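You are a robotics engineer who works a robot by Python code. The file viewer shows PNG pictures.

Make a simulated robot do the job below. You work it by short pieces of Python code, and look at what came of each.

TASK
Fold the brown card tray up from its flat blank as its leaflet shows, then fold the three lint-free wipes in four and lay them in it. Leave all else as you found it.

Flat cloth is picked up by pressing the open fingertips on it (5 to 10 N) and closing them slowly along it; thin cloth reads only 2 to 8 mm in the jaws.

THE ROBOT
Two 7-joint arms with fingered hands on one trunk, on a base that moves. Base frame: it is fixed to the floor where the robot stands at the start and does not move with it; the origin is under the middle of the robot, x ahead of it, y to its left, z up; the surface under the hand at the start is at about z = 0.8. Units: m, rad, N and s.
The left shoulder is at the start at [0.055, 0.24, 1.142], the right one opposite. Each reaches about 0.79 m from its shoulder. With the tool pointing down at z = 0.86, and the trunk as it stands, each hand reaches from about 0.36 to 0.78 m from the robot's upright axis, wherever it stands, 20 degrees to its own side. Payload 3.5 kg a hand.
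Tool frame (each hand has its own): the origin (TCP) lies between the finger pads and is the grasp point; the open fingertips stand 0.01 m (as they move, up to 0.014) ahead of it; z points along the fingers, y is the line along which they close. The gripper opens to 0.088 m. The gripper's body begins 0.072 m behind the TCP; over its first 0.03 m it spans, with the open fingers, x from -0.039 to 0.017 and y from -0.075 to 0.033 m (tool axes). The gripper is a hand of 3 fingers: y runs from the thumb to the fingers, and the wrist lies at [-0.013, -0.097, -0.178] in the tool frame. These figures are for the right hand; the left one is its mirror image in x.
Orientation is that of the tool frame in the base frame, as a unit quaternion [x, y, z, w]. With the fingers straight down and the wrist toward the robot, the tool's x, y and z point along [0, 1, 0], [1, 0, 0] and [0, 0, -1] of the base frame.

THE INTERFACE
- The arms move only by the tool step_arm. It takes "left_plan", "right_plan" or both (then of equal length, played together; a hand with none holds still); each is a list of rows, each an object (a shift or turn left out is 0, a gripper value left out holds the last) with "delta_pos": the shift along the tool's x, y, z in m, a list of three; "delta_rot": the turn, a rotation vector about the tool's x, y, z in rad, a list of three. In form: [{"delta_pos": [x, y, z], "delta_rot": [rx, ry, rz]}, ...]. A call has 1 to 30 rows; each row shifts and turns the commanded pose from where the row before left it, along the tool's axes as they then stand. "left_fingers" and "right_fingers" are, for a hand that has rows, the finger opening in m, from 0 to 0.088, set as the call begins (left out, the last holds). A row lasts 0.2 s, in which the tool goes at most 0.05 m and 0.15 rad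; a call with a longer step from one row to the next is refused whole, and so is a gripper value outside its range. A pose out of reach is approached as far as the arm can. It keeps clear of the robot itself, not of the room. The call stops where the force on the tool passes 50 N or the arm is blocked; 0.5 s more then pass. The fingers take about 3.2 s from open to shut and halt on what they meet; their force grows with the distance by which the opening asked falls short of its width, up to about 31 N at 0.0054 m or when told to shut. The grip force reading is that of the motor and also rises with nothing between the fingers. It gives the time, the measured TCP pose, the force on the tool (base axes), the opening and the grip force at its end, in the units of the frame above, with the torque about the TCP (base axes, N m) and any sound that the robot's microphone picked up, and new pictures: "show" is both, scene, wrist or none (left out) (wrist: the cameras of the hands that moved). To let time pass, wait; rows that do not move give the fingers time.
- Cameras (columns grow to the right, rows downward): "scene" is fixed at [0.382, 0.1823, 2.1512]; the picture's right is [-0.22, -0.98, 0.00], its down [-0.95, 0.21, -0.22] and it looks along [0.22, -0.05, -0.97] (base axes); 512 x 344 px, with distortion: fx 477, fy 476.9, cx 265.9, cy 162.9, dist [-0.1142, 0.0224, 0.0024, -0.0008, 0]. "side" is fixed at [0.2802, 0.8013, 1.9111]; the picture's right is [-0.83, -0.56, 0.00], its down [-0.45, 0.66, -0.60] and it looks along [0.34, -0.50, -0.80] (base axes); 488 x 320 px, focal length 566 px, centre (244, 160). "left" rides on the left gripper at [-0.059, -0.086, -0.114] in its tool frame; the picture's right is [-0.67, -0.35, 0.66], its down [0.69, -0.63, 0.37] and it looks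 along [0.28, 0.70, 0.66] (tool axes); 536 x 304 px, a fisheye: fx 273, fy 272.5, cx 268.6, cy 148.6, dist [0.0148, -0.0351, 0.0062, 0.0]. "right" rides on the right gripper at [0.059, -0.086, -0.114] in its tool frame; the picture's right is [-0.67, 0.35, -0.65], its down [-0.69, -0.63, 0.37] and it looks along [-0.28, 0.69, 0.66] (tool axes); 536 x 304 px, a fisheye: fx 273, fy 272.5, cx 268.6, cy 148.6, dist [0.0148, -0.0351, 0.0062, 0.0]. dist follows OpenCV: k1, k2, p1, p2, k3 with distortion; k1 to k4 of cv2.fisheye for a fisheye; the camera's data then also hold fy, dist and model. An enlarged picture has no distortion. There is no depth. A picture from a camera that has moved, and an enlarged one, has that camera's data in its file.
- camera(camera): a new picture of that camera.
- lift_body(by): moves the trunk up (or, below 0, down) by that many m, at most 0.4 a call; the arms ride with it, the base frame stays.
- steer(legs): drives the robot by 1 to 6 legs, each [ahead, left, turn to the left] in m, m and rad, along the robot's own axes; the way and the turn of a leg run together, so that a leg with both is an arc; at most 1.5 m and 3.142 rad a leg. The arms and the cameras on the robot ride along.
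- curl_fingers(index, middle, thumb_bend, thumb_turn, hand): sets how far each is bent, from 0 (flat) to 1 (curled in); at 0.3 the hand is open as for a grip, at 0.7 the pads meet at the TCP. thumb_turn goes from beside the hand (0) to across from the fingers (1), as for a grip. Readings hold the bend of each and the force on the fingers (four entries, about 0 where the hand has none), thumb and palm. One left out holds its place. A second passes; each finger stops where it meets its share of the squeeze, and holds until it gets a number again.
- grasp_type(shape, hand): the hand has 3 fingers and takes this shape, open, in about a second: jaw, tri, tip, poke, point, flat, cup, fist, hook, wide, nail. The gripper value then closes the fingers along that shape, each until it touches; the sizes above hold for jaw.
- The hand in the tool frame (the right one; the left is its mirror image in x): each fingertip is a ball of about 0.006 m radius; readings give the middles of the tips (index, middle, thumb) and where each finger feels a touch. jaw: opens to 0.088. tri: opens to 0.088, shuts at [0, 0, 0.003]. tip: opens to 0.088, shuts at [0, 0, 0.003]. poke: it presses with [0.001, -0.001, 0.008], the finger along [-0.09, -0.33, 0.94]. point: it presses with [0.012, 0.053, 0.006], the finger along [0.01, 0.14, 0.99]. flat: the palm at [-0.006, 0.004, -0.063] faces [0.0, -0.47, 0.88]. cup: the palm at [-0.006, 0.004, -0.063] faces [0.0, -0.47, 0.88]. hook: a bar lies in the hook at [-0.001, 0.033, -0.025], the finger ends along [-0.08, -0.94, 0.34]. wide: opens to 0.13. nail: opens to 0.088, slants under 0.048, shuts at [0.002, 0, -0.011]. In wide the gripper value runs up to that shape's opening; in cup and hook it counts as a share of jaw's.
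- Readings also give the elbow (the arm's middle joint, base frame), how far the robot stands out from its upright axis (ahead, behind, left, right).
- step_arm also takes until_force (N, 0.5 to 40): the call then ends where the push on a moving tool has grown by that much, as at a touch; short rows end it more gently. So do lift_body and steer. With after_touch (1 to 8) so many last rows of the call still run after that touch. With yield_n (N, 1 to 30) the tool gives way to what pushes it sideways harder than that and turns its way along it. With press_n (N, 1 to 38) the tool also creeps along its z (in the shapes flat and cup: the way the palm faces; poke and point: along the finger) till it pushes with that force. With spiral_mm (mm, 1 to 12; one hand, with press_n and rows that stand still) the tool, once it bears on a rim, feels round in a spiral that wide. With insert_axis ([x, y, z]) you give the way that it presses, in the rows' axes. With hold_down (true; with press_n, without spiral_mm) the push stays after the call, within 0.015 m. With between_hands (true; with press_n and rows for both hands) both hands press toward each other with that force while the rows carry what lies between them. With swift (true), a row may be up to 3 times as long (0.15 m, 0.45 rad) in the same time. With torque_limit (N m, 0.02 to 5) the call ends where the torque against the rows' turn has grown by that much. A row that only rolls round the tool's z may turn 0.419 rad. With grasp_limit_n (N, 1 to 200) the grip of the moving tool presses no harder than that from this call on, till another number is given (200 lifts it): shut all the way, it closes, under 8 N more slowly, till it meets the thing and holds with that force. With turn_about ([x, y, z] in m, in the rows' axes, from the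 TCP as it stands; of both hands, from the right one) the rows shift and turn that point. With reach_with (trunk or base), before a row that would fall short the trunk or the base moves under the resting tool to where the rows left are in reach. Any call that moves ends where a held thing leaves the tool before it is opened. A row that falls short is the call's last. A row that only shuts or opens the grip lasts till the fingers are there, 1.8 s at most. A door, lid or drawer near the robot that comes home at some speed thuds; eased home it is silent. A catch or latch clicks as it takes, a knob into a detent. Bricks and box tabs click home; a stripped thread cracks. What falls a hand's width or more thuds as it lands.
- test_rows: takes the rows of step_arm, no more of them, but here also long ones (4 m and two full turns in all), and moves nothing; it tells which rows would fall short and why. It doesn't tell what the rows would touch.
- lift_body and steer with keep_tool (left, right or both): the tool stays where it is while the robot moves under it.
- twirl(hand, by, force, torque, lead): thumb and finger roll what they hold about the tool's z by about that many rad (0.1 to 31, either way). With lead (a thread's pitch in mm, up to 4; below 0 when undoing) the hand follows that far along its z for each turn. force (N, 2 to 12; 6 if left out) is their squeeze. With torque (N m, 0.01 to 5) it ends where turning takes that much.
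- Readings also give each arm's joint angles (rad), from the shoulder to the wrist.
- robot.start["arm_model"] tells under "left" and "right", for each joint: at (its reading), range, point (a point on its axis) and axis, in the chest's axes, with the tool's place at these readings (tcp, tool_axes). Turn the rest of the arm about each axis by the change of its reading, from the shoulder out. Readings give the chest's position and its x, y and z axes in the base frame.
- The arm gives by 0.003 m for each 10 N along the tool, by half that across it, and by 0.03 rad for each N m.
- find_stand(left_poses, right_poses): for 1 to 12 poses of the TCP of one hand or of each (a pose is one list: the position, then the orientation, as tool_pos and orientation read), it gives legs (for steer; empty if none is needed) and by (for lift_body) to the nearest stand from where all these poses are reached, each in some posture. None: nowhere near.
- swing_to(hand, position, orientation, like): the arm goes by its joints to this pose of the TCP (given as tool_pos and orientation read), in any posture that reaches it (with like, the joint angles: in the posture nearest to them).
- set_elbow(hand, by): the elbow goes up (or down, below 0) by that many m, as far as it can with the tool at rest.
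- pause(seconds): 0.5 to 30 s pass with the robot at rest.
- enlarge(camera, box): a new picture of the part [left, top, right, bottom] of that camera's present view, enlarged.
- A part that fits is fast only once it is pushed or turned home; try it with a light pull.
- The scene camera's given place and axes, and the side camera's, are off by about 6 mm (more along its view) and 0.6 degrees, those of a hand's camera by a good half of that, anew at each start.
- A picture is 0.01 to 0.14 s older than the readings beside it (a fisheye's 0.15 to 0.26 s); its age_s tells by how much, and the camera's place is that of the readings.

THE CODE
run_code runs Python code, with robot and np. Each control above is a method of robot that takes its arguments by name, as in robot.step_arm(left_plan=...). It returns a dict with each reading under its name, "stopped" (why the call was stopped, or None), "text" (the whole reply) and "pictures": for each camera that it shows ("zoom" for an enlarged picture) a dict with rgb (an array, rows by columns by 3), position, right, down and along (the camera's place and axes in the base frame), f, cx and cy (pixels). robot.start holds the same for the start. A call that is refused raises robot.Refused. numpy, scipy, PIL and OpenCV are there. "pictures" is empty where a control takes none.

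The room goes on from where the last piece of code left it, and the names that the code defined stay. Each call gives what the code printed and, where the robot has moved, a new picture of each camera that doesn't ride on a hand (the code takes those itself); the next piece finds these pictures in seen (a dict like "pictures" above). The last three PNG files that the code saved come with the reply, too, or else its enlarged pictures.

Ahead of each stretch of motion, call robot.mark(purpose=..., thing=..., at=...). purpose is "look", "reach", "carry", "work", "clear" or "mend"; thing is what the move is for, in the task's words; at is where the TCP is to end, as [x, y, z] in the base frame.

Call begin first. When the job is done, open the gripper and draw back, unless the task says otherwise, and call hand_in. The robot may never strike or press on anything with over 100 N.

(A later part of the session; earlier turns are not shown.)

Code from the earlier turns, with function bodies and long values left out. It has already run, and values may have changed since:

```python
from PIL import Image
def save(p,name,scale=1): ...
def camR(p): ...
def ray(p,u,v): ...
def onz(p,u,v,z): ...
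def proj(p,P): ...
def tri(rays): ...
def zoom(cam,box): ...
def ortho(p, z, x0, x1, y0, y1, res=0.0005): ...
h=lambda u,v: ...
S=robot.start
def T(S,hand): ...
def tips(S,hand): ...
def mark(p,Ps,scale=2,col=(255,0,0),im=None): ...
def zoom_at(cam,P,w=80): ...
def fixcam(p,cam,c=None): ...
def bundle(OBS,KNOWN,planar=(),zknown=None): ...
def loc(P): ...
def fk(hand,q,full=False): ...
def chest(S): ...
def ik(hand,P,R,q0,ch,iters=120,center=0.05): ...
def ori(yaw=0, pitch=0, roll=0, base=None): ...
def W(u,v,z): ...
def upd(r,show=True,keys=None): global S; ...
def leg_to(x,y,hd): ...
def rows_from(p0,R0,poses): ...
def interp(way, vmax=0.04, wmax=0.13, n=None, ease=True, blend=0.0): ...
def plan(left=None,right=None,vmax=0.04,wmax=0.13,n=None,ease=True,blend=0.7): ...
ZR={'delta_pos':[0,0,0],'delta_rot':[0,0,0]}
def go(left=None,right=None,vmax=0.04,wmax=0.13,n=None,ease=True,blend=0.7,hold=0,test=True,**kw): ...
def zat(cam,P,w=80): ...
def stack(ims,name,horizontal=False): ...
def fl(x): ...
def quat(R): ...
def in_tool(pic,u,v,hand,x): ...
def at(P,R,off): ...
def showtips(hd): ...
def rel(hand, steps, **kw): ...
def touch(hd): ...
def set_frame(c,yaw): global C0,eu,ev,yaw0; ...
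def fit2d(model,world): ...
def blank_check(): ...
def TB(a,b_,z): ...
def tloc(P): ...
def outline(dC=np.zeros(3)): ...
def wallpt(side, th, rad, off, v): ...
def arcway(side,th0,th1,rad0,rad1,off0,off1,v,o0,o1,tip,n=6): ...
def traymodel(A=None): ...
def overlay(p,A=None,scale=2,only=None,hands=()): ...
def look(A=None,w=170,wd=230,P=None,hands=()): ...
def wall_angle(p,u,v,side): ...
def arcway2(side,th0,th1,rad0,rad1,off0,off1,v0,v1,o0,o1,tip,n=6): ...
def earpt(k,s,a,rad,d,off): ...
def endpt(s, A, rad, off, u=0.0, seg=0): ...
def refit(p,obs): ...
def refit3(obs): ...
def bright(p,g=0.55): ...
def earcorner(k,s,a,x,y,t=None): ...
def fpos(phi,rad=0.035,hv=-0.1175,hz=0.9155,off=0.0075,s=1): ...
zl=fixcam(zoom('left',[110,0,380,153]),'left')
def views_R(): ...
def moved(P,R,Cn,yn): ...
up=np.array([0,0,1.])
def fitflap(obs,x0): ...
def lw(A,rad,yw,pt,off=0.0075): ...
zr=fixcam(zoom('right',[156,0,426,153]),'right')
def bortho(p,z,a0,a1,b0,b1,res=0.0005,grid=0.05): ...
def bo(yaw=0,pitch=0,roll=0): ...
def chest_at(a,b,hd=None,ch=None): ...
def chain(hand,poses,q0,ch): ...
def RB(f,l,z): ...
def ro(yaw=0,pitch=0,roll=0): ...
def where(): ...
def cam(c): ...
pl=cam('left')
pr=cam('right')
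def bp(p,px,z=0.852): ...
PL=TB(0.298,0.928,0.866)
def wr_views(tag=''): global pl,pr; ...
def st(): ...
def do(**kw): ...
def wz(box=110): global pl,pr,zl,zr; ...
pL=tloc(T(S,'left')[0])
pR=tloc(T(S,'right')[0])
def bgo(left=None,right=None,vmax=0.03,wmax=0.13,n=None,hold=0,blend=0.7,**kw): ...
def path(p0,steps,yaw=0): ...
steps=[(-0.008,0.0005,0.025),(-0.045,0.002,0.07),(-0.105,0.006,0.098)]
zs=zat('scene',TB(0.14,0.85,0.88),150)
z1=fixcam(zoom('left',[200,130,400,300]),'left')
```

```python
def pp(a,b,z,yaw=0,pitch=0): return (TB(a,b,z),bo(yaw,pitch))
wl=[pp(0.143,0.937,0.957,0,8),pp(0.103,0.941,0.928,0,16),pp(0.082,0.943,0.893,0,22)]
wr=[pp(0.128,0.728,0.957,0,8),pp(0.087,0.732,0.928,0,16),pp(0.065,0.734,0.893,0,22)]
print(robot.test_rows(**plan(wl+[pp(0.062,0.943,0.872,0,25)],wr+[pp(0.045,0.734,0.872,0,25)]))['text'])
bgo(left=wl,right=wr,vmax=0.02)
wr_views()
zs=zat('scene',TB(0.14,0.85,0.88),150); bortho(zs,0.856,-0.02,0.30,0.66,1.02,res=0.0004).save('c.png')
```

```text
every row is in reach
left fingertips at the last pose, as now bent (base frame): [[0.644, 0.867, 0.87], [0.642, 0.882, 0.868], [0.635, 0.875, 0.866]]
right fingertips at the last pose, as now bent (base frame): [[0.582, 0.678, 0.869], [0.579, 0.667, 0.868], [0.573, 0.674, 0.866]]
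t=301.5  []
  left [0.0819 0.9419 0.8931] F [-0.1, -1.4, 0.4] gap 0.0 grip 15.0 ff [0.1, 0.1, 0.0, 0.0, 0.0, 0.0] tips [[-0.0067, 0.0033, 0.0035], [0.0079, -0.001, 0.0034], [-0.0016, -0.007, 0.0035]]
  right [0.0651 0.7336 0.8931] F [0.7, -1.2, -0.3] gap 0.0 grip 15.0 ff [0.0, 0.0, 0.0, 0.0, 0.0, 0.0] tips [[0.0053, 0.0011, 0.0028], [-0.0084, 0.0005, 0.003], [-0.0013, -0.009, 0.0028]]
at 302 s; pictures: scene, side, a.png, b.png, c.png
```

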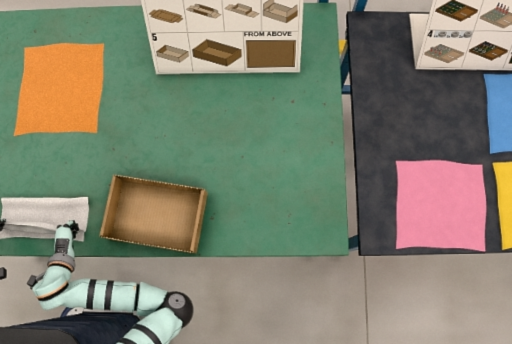

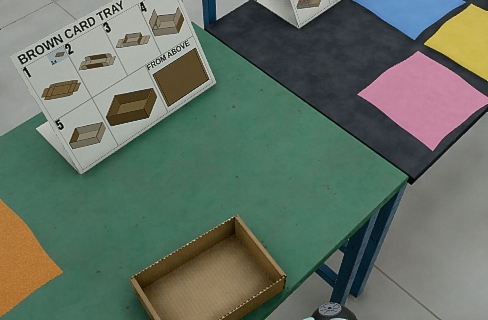

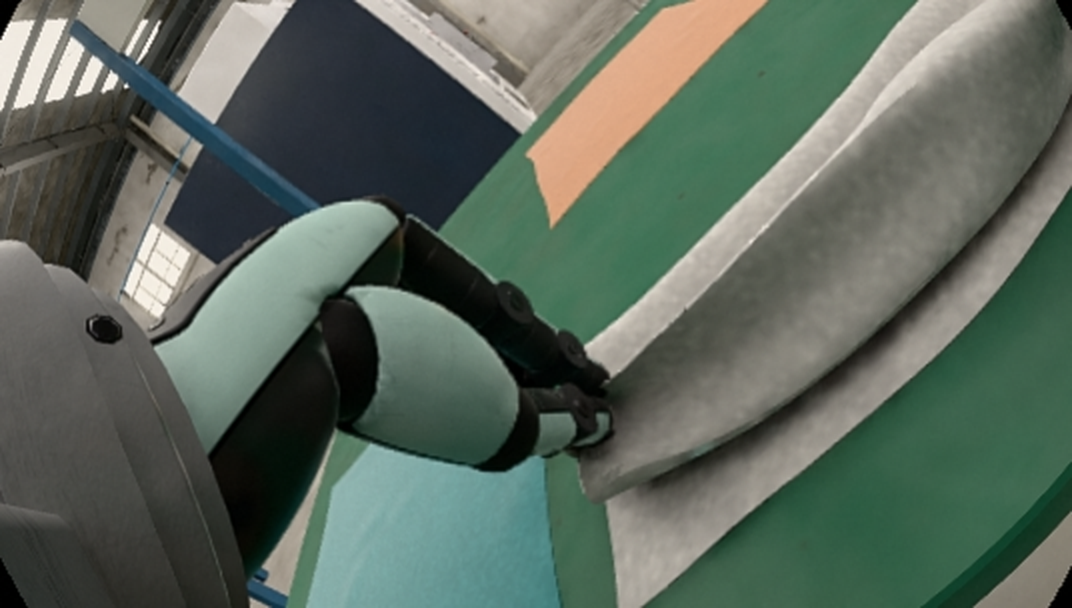

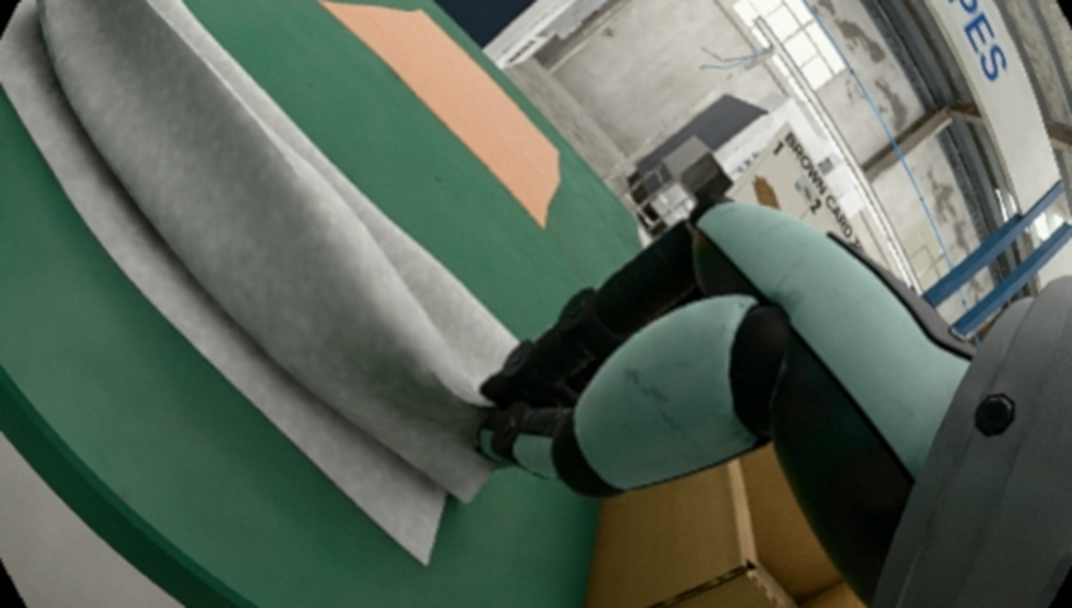

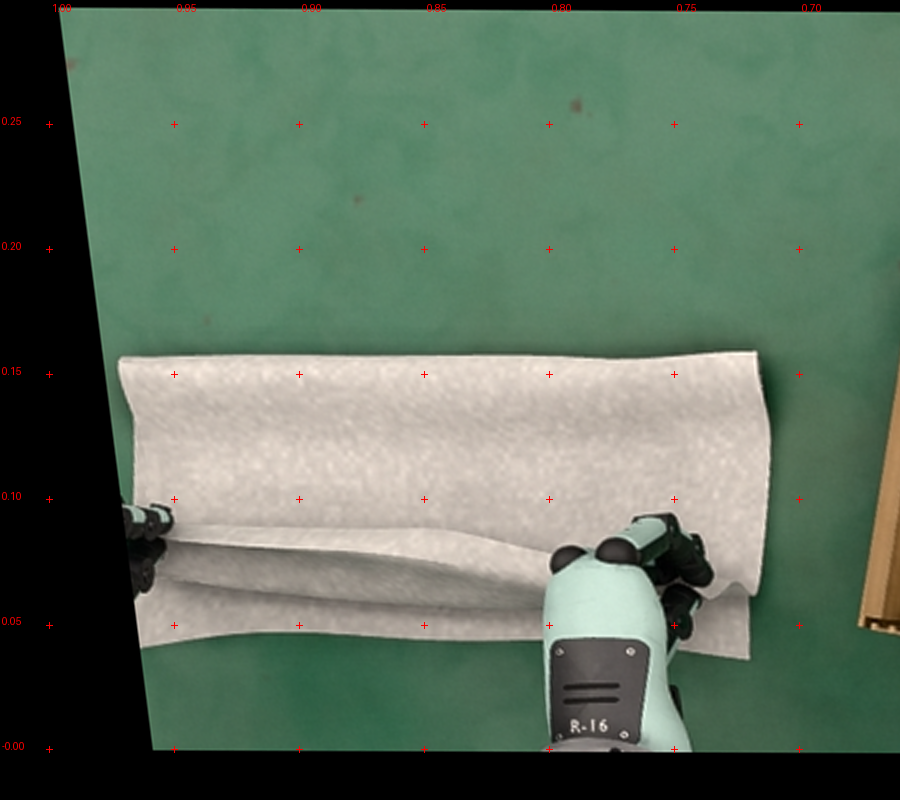

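```python
wl=[pp(0.115,0.943,0.94,0,30),pp(0.155,0.943,0.972,0,38),pp(0.125,0.944,0.94,0,44),pp(0.108,0.945,0.905,0,46)]
wr=[pp(0.105,0.734,0.94,0,30),pp(0.150,0.734,0.972,0,38),pp(0.120,0.735,0.94,0,44),pp(0.103,0.736,0.905,0,46)]
print(robot.test_rows(**plan(wl+[pp(0.08,0.943,0.885,0,46)],wr+[pp(0.075,0.734,0.885,0,46)]))['text'])
robot.mark(purpose='mend',thing='first fold of the white wipe',at=fl(wl[-1][0]))
bgo(left=wl,right=wr,vmax=0.02,blend=0.4)
wr_views()
def top(a0=-0.02,a1=0.30,b0=0.66,b1=1.02,z=0.856,name='c.png'):
    global zs
    zs=zat('scene',TB((a0+a1)/2,(b0+b1)/2,0.86),max(150,(a1-a0)*520,(b1-b0)*400)); bortho(zs,z,a0,a1,b0,b1,res=0.0004).save(name)
top()
```

```text
every row is in reach
left fingertips at the last pose, as now bent (base frame): [[0.662, 0.864, 0.884], [0.662, 0.879, 0.881], [0.656, 0.871, 0.878]]
right fingertips at the last pose, as now bent (base frame): [[0.613, 0.672, 0.883], [0.609, 0.66, 0.883], [0.605, 0.668, 0.876]]
t=304.1  []
  left [0.1077 0.945  0.9049] F [-0.6, 0.0, -0.7] gap 0.0 grip 15.1 ff [0.0, 0.1, 0.1, 0.0, 0.0, 0.1] tips [[-0.0067, 0.0033, 0.0035], [0.0079, -0.001, 0.0034], [-0.0009, -0.0055, 0.0026]]
  right [0.1021 0.7359 0.9052] F [-0.7, -0.8, -0.5] gap 0.0 grip 15.2 ff [0.1, 0.1, 0.0, 0.0, 0.0, 0.0] tips [[0.0053, 0.0011, 0.0028], [-0.0075, -0.0014, 0.004], [-0.0013, -0.009, 0.0028]]
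at 304 s; pictures: scene, side, a.png, b.png, c.png
```

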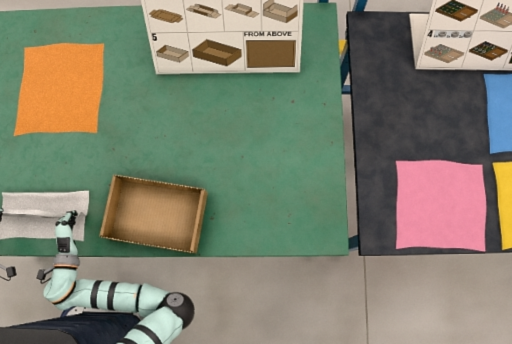

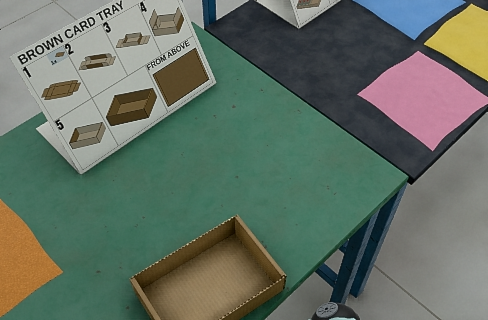

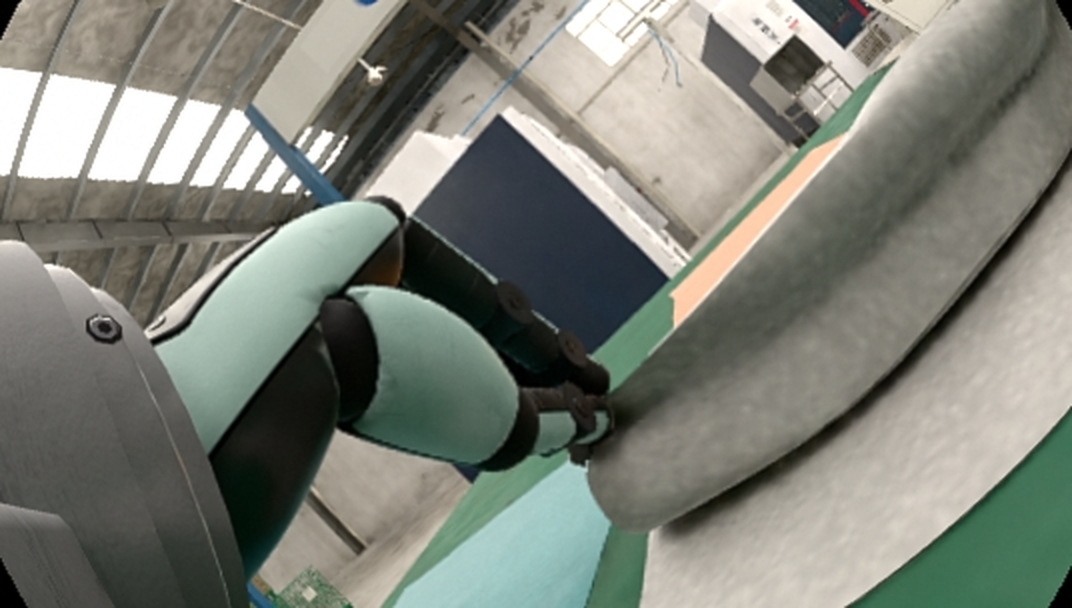

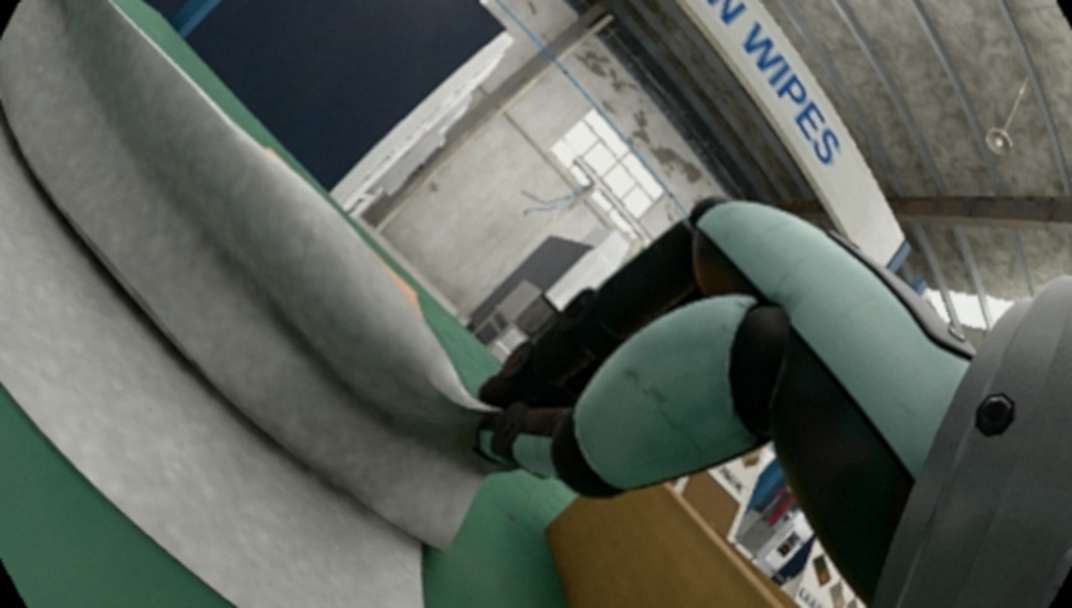

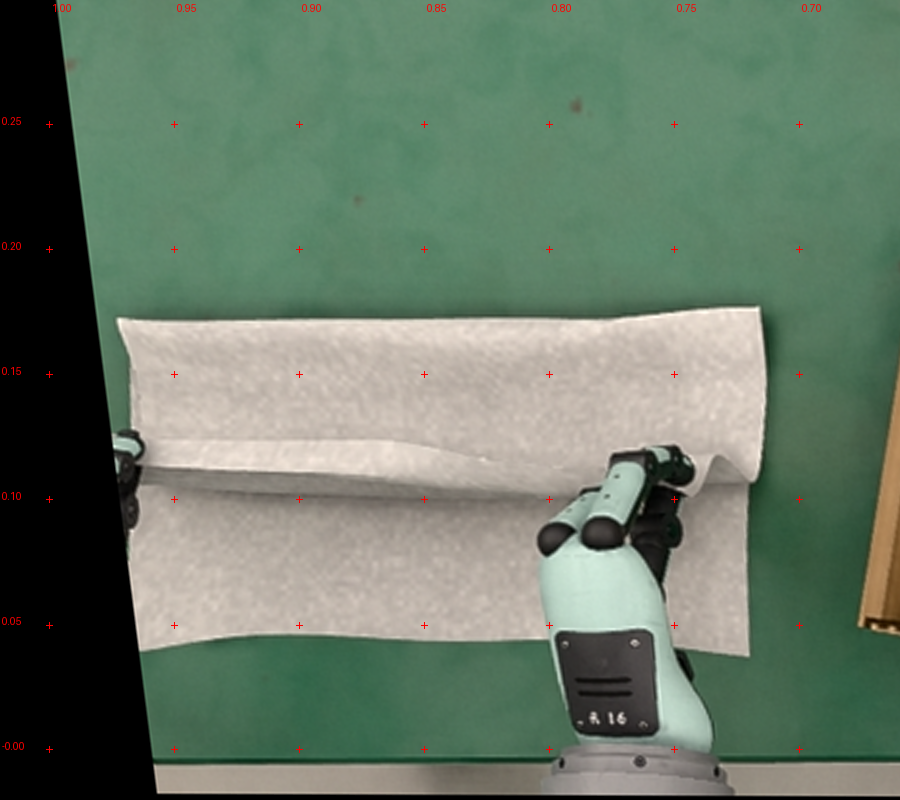

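```python
robot.mark(purpose='work',thing='first fold of the white wipe',at=fl(TB(0.085,0.945,0.881)))
bgo(left=[pp(0.087,0.945,0.881,0,46)],right=[pp(0.080,0.736,0.881,0,46)],n=4)
top(name='c.png')
robot.mark(purpose='clear',thing='white wipe',at=fl(TB(0.04,0.945,0.89)))
pl_=plan([pp(0.045,0.945,0.884,0,42)],[pp(0.038,0.736,0.884,0,42)],n=5)
for k in pl_: pl_[k]=[ZR]*3+pl_[k]
print(robot.test_rows(**pl_)['text'][:300])
do(**pl_,left_fingers=0.024,right_fingers=0.024)
pl=cam('left'); pr=cam('right'); save(pr,'b.png',2); top(name='a.png')
```

```text
t=305.3  []
  left [0.0879 0.9456 0.8817] F [0.3, -1.0, -0.2] gap 0.0 grip 15.2 ff [0.0, 0.0, 0.0, 0.1, 0.0, 0.0] tips [[-0.0067, 0.0033, 0.0035], [0.0079, -0.001, 0.0034], [-0.0009, -0.0055, 0.0026]]
  right [0.0808 0.7359 0.8805] F [0.1, -0.3, -0.7] gap 0.0 grip 15.3 ff [0.0, 0.0, 0.1, 0.0, 0.1, 0.0] tips [[0.0053, 0.0011, 0.0028], [-0.0075, -0.0014, 0.004], [-0.0013, -0.009, 0.0028]]
every row is in reach
left fingertips at the last pose, as now bent (base frame): [[0.627, 0.873, 0.883], [0.627, 0.888, 0.88], [0.621, 0.88, 0.878]]
right fingertips at the last pose, as now bent (base frame): [[0.577, 0.682, 0.882], [0.574, 0.67, 0.88], [0.569, 0.678, 0.876]]
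t=308.0  []
  left [0.0453 0.9447 0.884 ] F [0.4, 0.4, -0.8] gap 0.0245 grip 0.0 ff [0.0, 0.1, 0.0, 0.0, 0.0, 0.1] tips [[-0.0048, 0.0183, 0.0026], [0.0089, 0.0188, 0.0029], [0.0003, -0.0195, 0.0038]]
  right [0.0378 0.736  0.8835] F [0.9, 0.8, -0.7] gap 0.0262 grip 0.1 ff [0.0, 0.0, 0.1, 0.1, 0.0, 0.1] tips [[0.005, 0.0169, 0.0023], [-0.0084, 0.0188, 0.0027], [0.0007, -0.0187, 0.0014]]
at 308 s; pictures: scene, side, c.png, b.png, a.png
```

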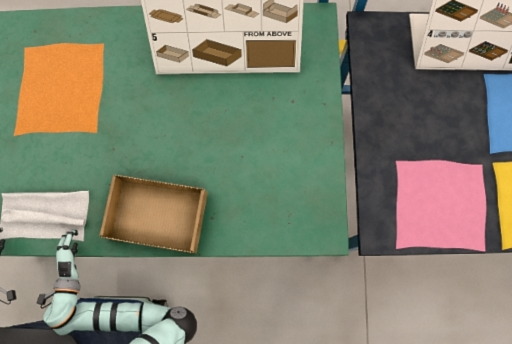

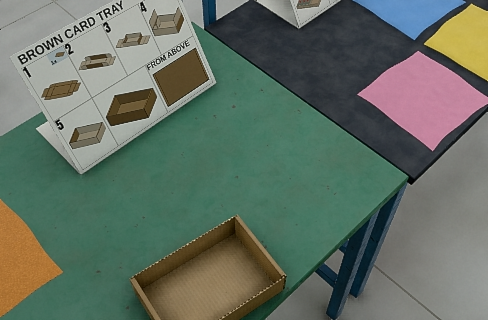

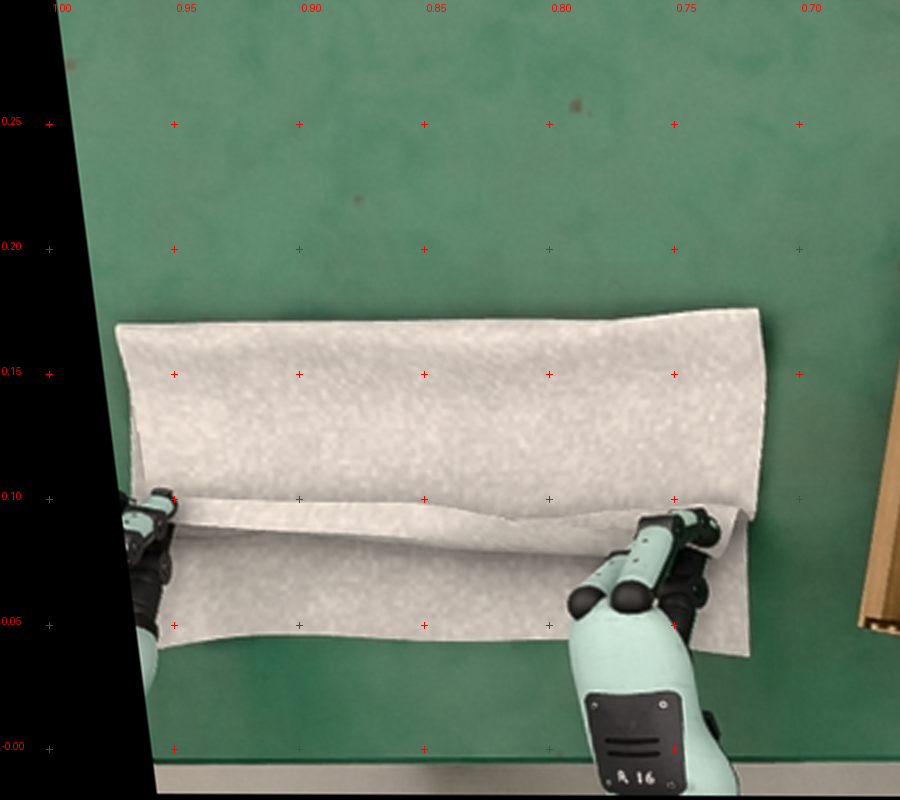

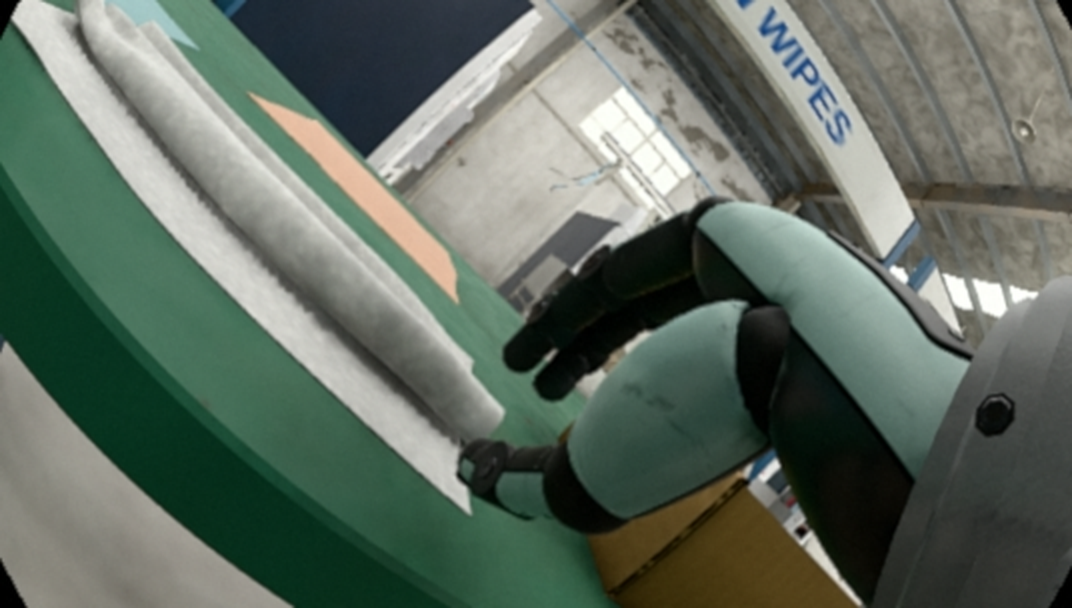

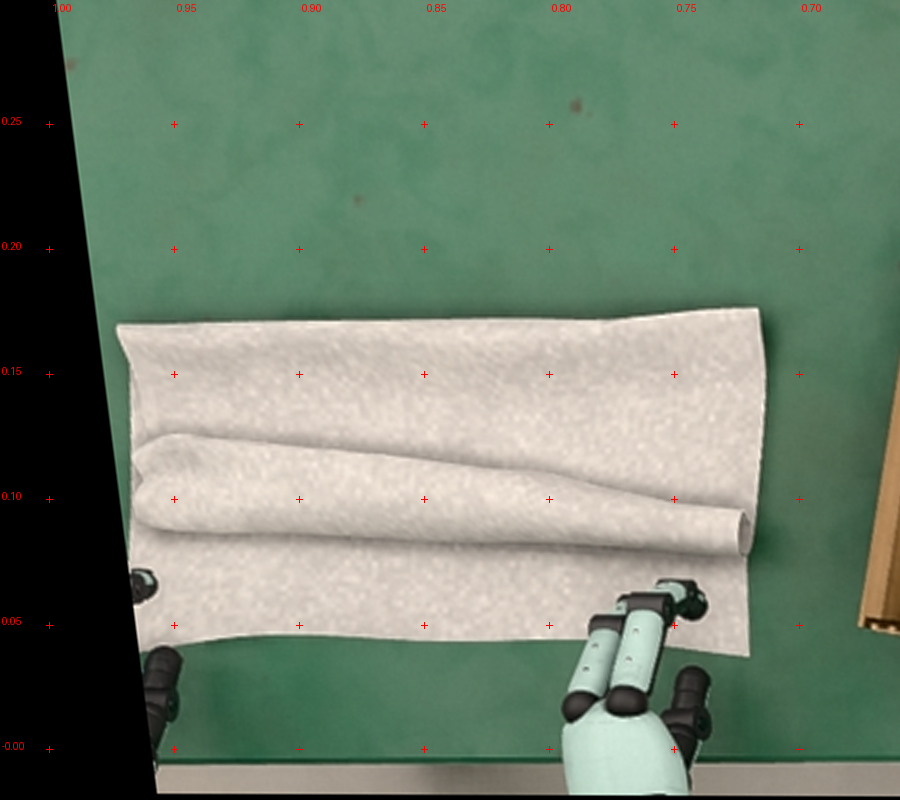

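```python
z1=fixcam(zoom('right',[190,160,280,250]),'right'); save(bright(z1,0.8),'a.png',2)
z2=zat('scene',TB(0.1,0.745,0.86),60); save(z2,'b.png',2)
z3=fixcam(zoom('left',[250,160,340,250]),'left'); save(bright(z3,0.8),'c.png',2)
```

```text
at 308 s; pictures: a.png, b.png, c.png
```

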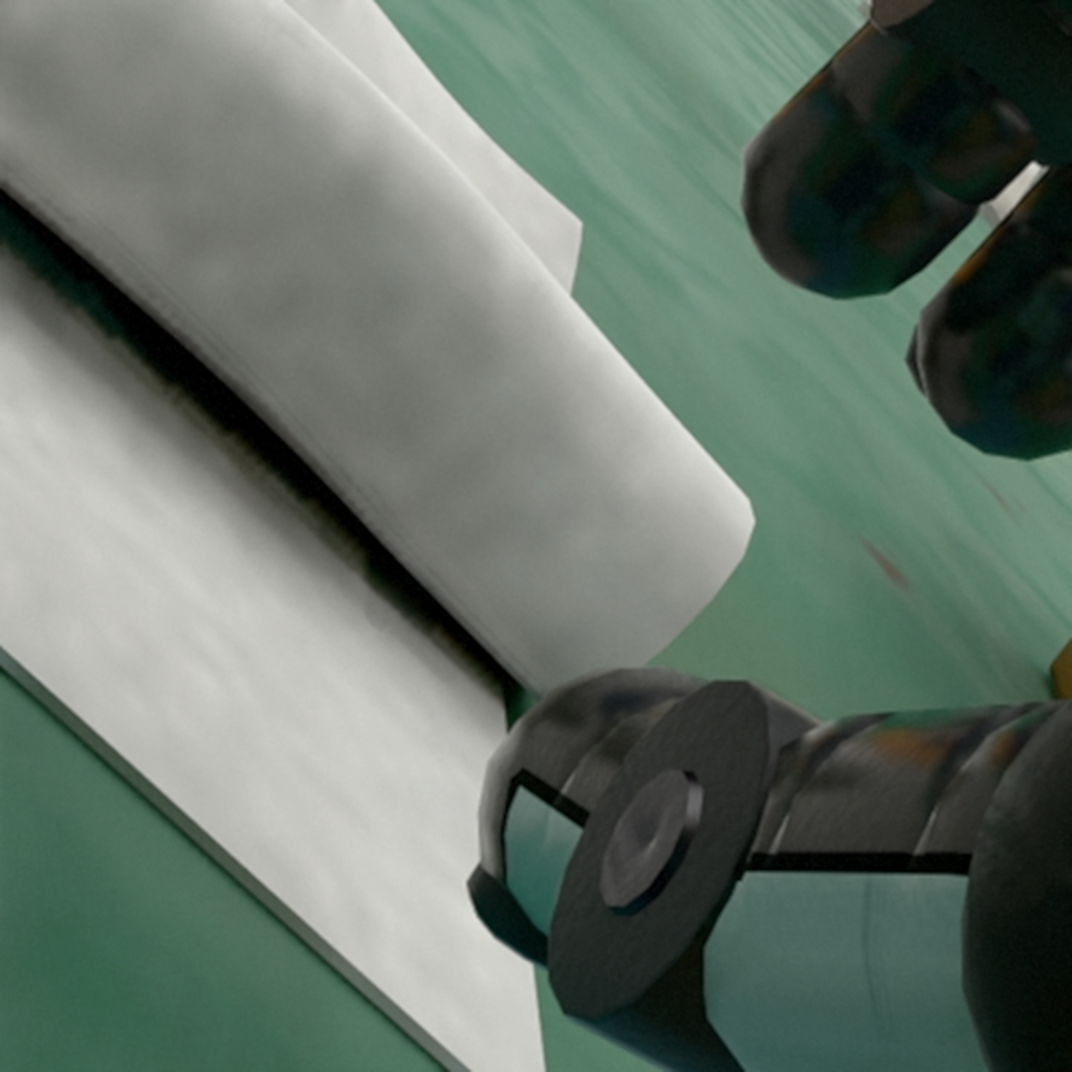

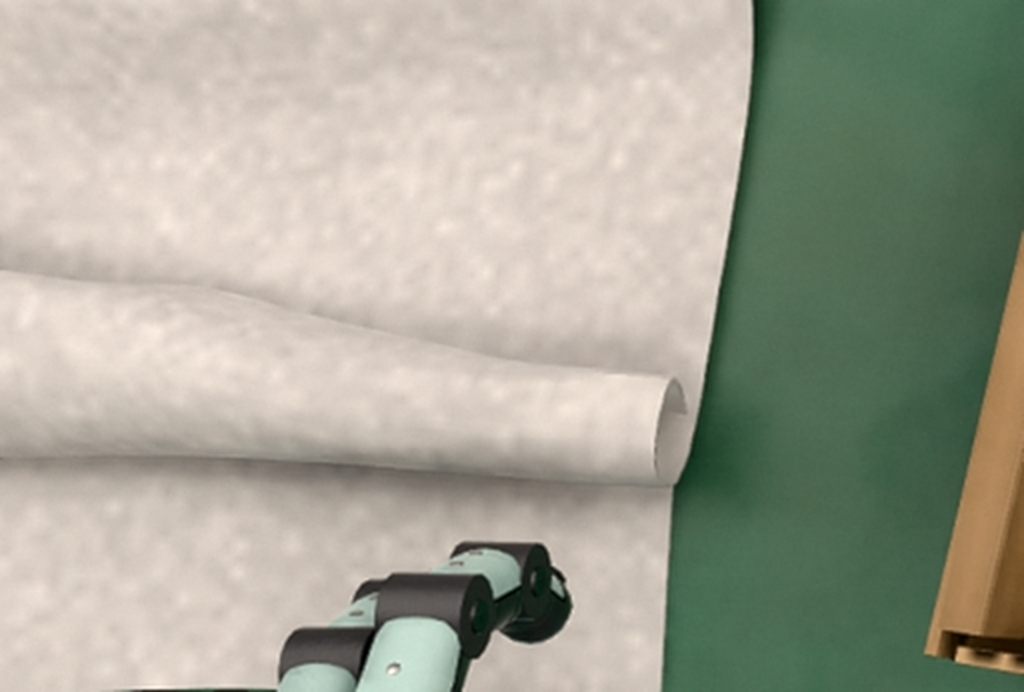

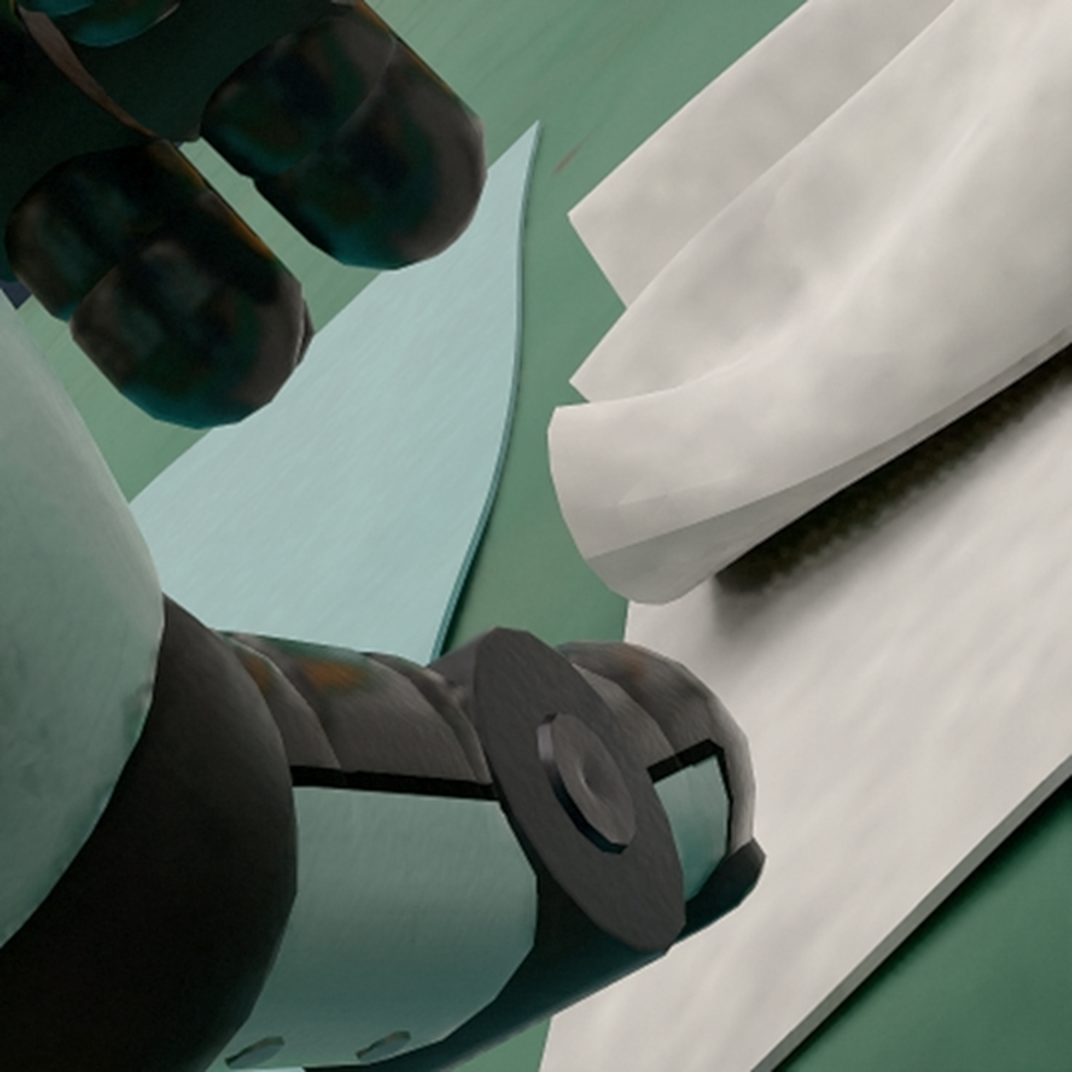

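```python
print('roll top',tloc(tri([ray(z1,*h(752,518)),ray(z2,*h(657,430))])[0]))
robot.mark(purpose='mend',thing='hem on the white wipe',at=fl(TB(0.139,0.915,0.864)))
wl=[pp(0.075,0.935,0.912,-6,25),pp(0.135,0.917,0.895,-15,2),pp(0.139,0.915,0.866,-15,-1.5)]
wr=[pp(0.065,0.745,0.912,6,25),pp(0.116,0.758,0.895,15,2),pp(0.120,0.760,0.866,15,-1.5)]
bgo(left=wl,right=wr,vmax=0.022,blend=0.5,left_fingers=0,right_fingers=0,grasp_limit_n=10)
wr_views(); top()
```

```text
roll top [0.085  0.7172 0.8709]
t=310.3  []
  left [0.1386 0.9156 0.8661] F [0.2, 0.6, 1.1] gap 0.0 grip 3.1 ff [0.0, 0.1, 0.1, 0.0, 0.0, 0.1] tips [[-0.0048, 0.0017, 0.0034], [0.0095, 0.0028, 0.0022], [0.0011, -0.0049, 0.0026]]
  right [0.1201 0.7601 0.8661] F [0.1, -1.0, 0.2] gap 0.0 grip 2.8 ff [0.0, 0.0, 0.0, 0.1, 0.0, 0.1] tips [[0.0047, 0.0016, 0.0039], [-0.009, 0.0013, 0.0029], [-0.001, -0.0057, 0.0028]]
at 311 s; pictures: scene, side, a.png, b.png, c.png
```

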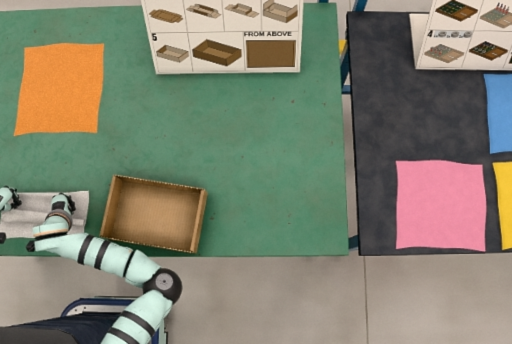

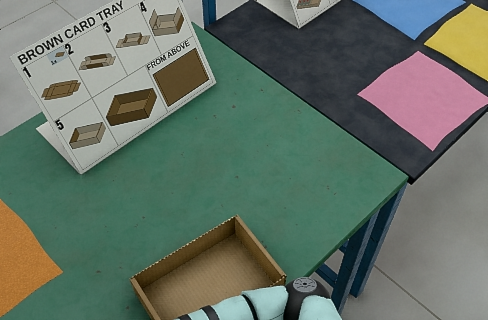

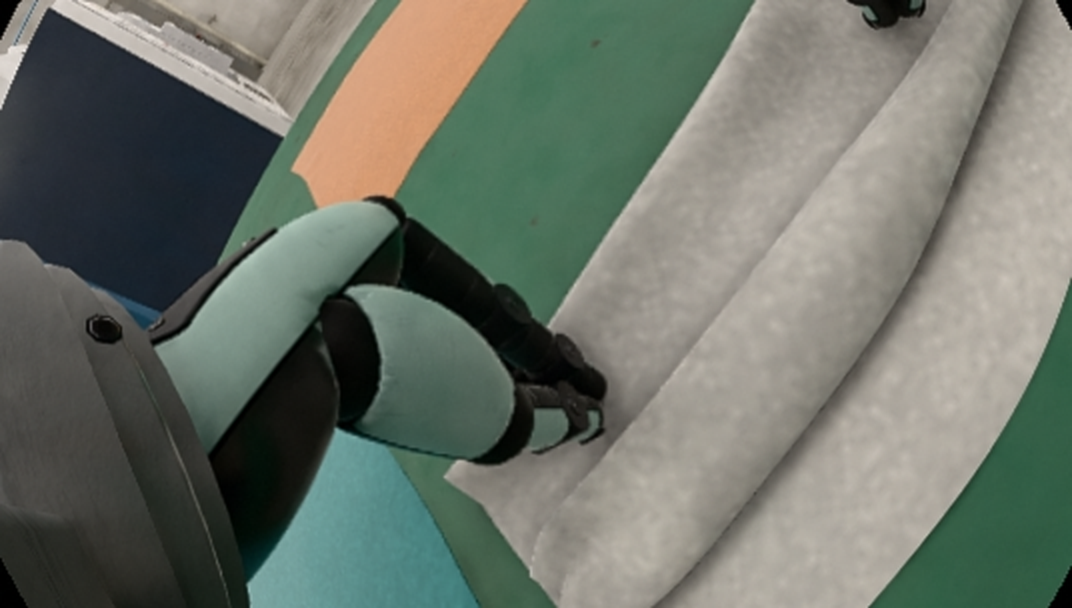

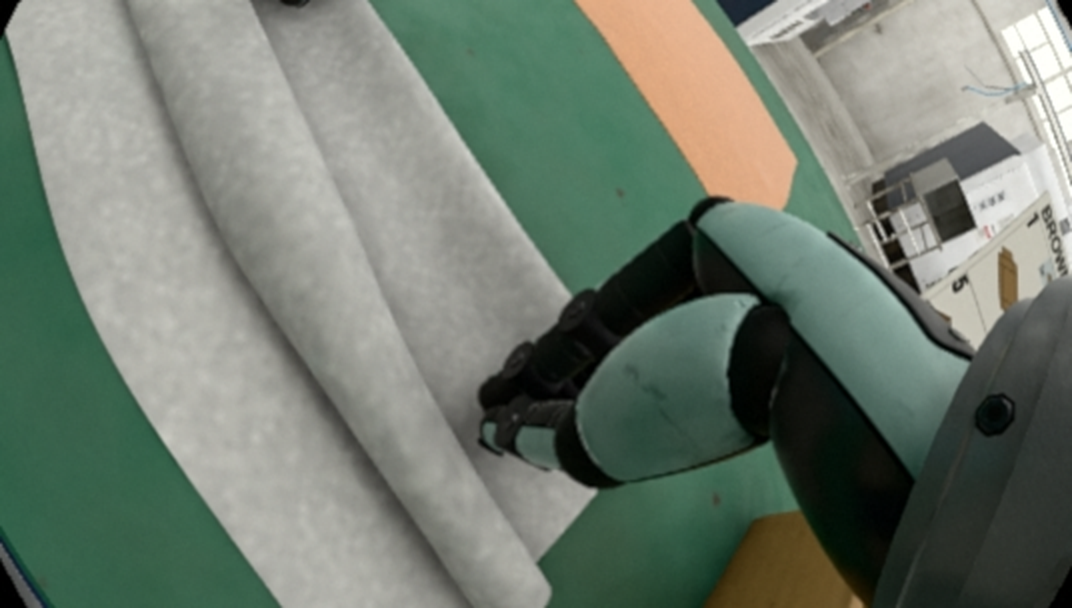

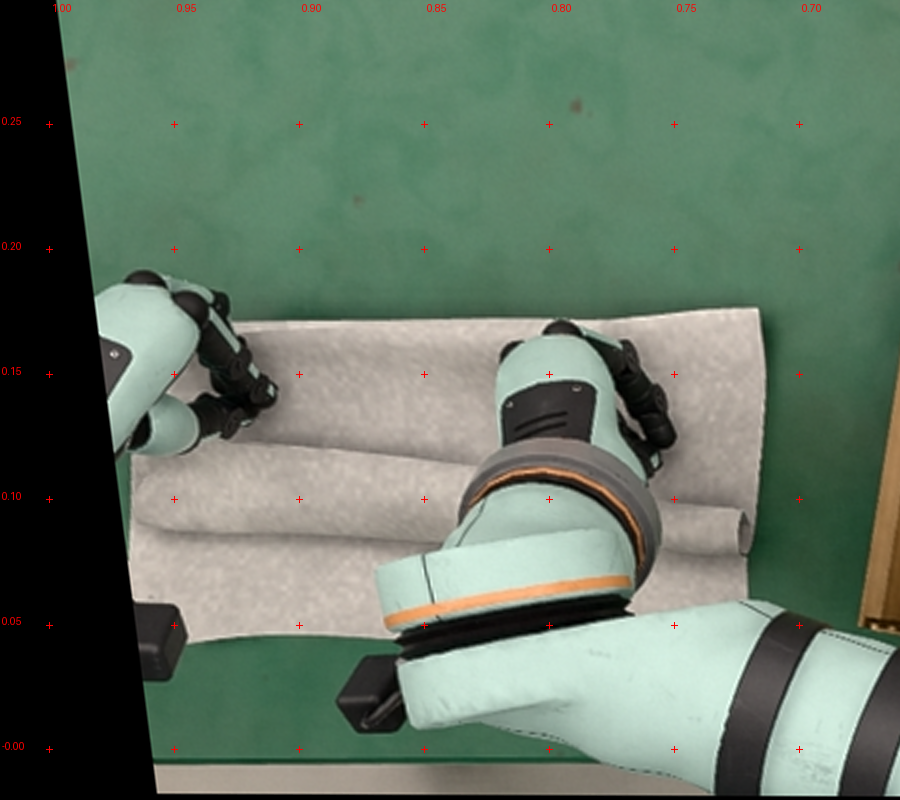

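```python
do(left_plan=[ZR]*4,right_plan=[ZR]*4,press_n=3)
row={'delta_pos':[0,-0.003,0]}
do(left_plan=[row]*16,right_plan=[row]*16,press_n=3,left_fingers=0.088,right_fingers=0.088)
print([tloc(t).round(4) for t in tips(S,'left')],[tloc(t).round(4) for t in tips(S,'right')])
wr_views(); top()
```

```text
t=314.5  []
  left [0.139  0.9153 0.8647] F [0.0, 0.5, 1.2] gap 0.0 grip 3.1 ff [0.0, 0.1, 0.0, 0.1, 0.1, 0.0] tips [[-0.006, 0.001, 0.0032], [0.0095, 0.0028, 0.0022], [0.0007, -0.0046, 0.002]]
  right [0.1199 0.7597 0.8622] F [0.0, -1.5, 0.0] gap 0.0 grip 3.3 ff [0.0, 0.0, 0.0, 0.0, 0.0, 0.0] tips [[0.0052, -0.0005, 0.0031], [-0.009, 0.0013, 0.0029], [-0.0003, -0.0062, 0.002]]
t=318.3  []
  left [0.0919 0.9276 0.8614] F [-1.0, -0.6, 2.8] gap 0.0806 grip 0.0 ff [0.1, 0.0, 0.1, 0.0, 0.0, 0.1] tips [[-0.0049, 0.049, 0.002], [0.0093, 0.049, 0.0033], [0.0001, -0.0502, 0.0013]]
  right [0.0737 0.7483 0.8612] F [1.8, 1.7, 3.3] gap 0.0814 grip 0.1 ff [0.0, 0.1, 0.0, 0.1, 0.1, 0.1] tips [[0.0055, 0.0491, 0.0019], [-0.0095, 0.0477, 0.0043], [0.0008, -0.0499, 0.0007]]
[array([0.1378, 0.91  , 0.8585]), array([0.1416, 0.9237, 0.8572]), array([0.0435, 0.941 , 0.861 ])] [array([0.1196, 0.7666, 0.8585]), array([0.1222, 0.7518, 0.8562]), array([0.0254, 0.7359, 0.8613])]
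at 319 s; pictures: scene, side, a.png, b.png, c.png
```

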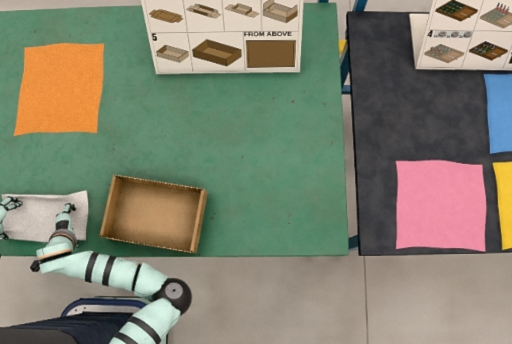

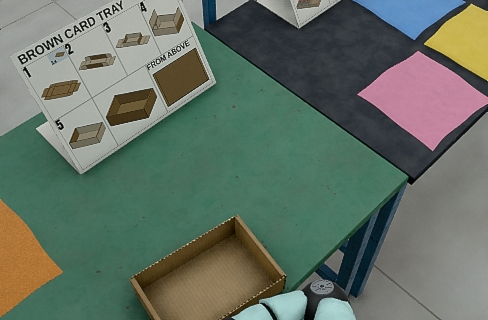

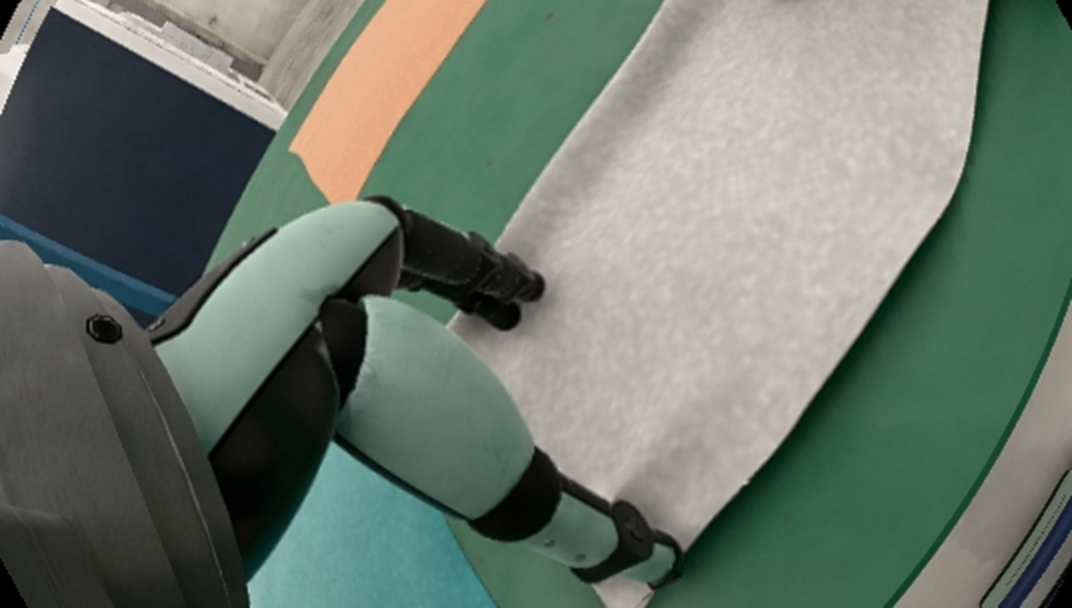

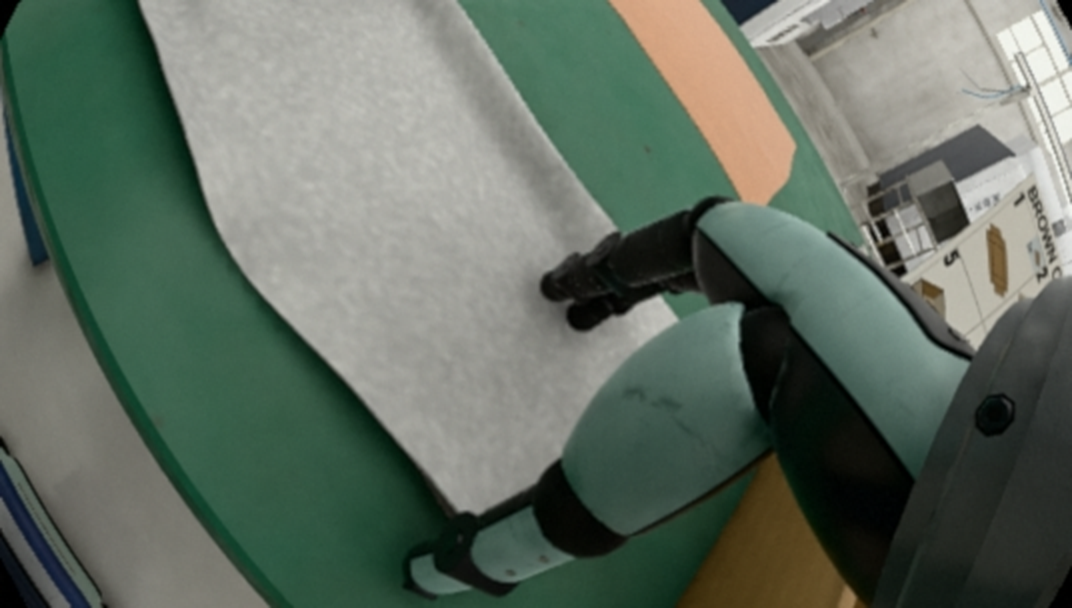

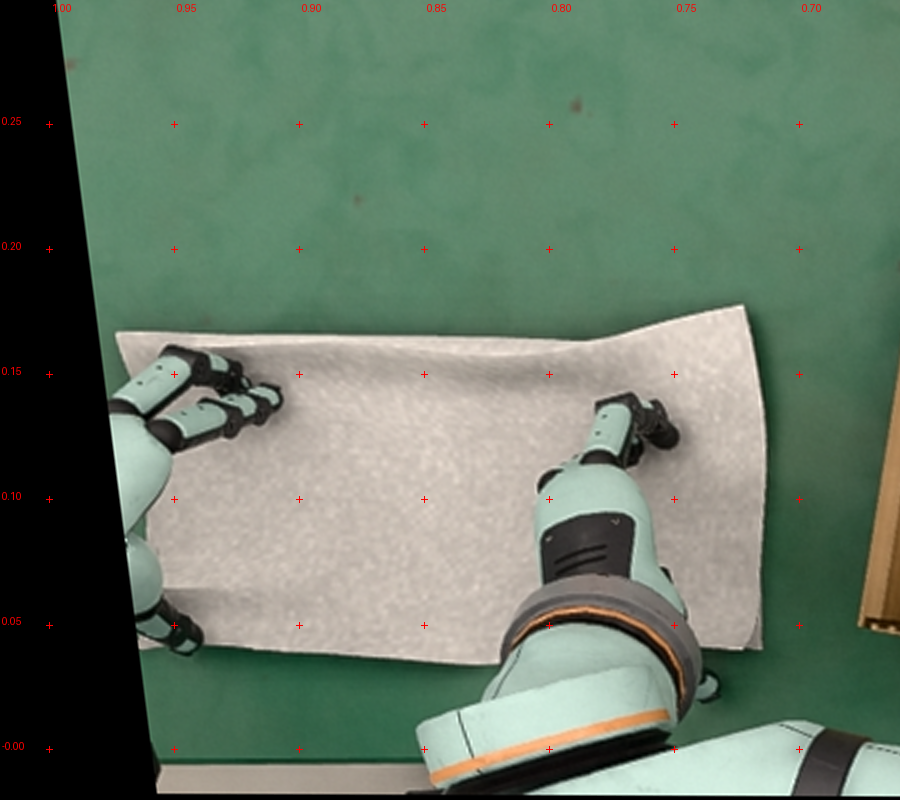

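```python
pL,RL=T(S,'left'); pR,RR=T(S,'right')
wl=[(pL+0.03*up,RL),pp(0.068,0.905,0.915,-62),pp(0.062,0.845,0.90,-90)]
wr=[(pR+0.03*up,RR),pp(0.125,0.775,0.915,62),pp(0.143,0.842,0.90,90)]
print(robot.test_rows(**plan(wl+[pp(0.062,0.842,0.862,-90)],wr+[pp(0.143,0.845,0.862,90)]))['text'])
robot.mark(purpose='reach',thing='midline of the half-folded white wipe',at=fl(TB(0.062,0.842,0.866)))
bgo(left=wl,right=wr,vmax=0.03,blend=0.5,left_fingers=0.04,right_fingers=0.04)
pl=cam('left'); pr=cam('right')
bortho(pl,0.856,-0.02,0.22,0.68,1.02,res=0.0004).save('a.png'); bortho(pr,0.856,-0.02,0.22,0.68,1.02,res=0.0004).save('b.png'); top()
```

```text
every row is in reach
left fingertips at the last pose, as now bent (base frame): [[0.605, 0.729, 0.859], [0.619, 0.724, 0.858], [0.63, 0.825, 0.86]]
right fingertips at the last pose, as now bent (base frame): [[0.704, 0.81, 0.857], [0.718, 0.808, 0.856], [0.687, 0.713, 0.858]]
t=324.4  []
  left [0.0629 0.844  0.8994] F [0.0, -0.4, 1.1] gap 0.0395 grip 0.1 ff [0.0, 0.1, 0.0, 0.1, 0.0, 0.0] tips [[-0.0053, 0.0258, 0.0032], [0.0094, 0.0255, 0.0041], [-0.0002, -0.0273, 0.0028]]
  right [0.1431 0.8408 0.8977] F [-1.1, -1.4, -1.6] gap 0.0398 grip 0.1 ff [0.0, 0.1, 0.1, 0.0, 0.0, 0.0] tips [[0.0046, 0.0259, 0.0033], [-0.0087, 0.0262, 0.0031], [-0.0002, -0.0268, 0.0017]]
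at 324 s; pictures: scene, side, a.png, b.png, c.png
```

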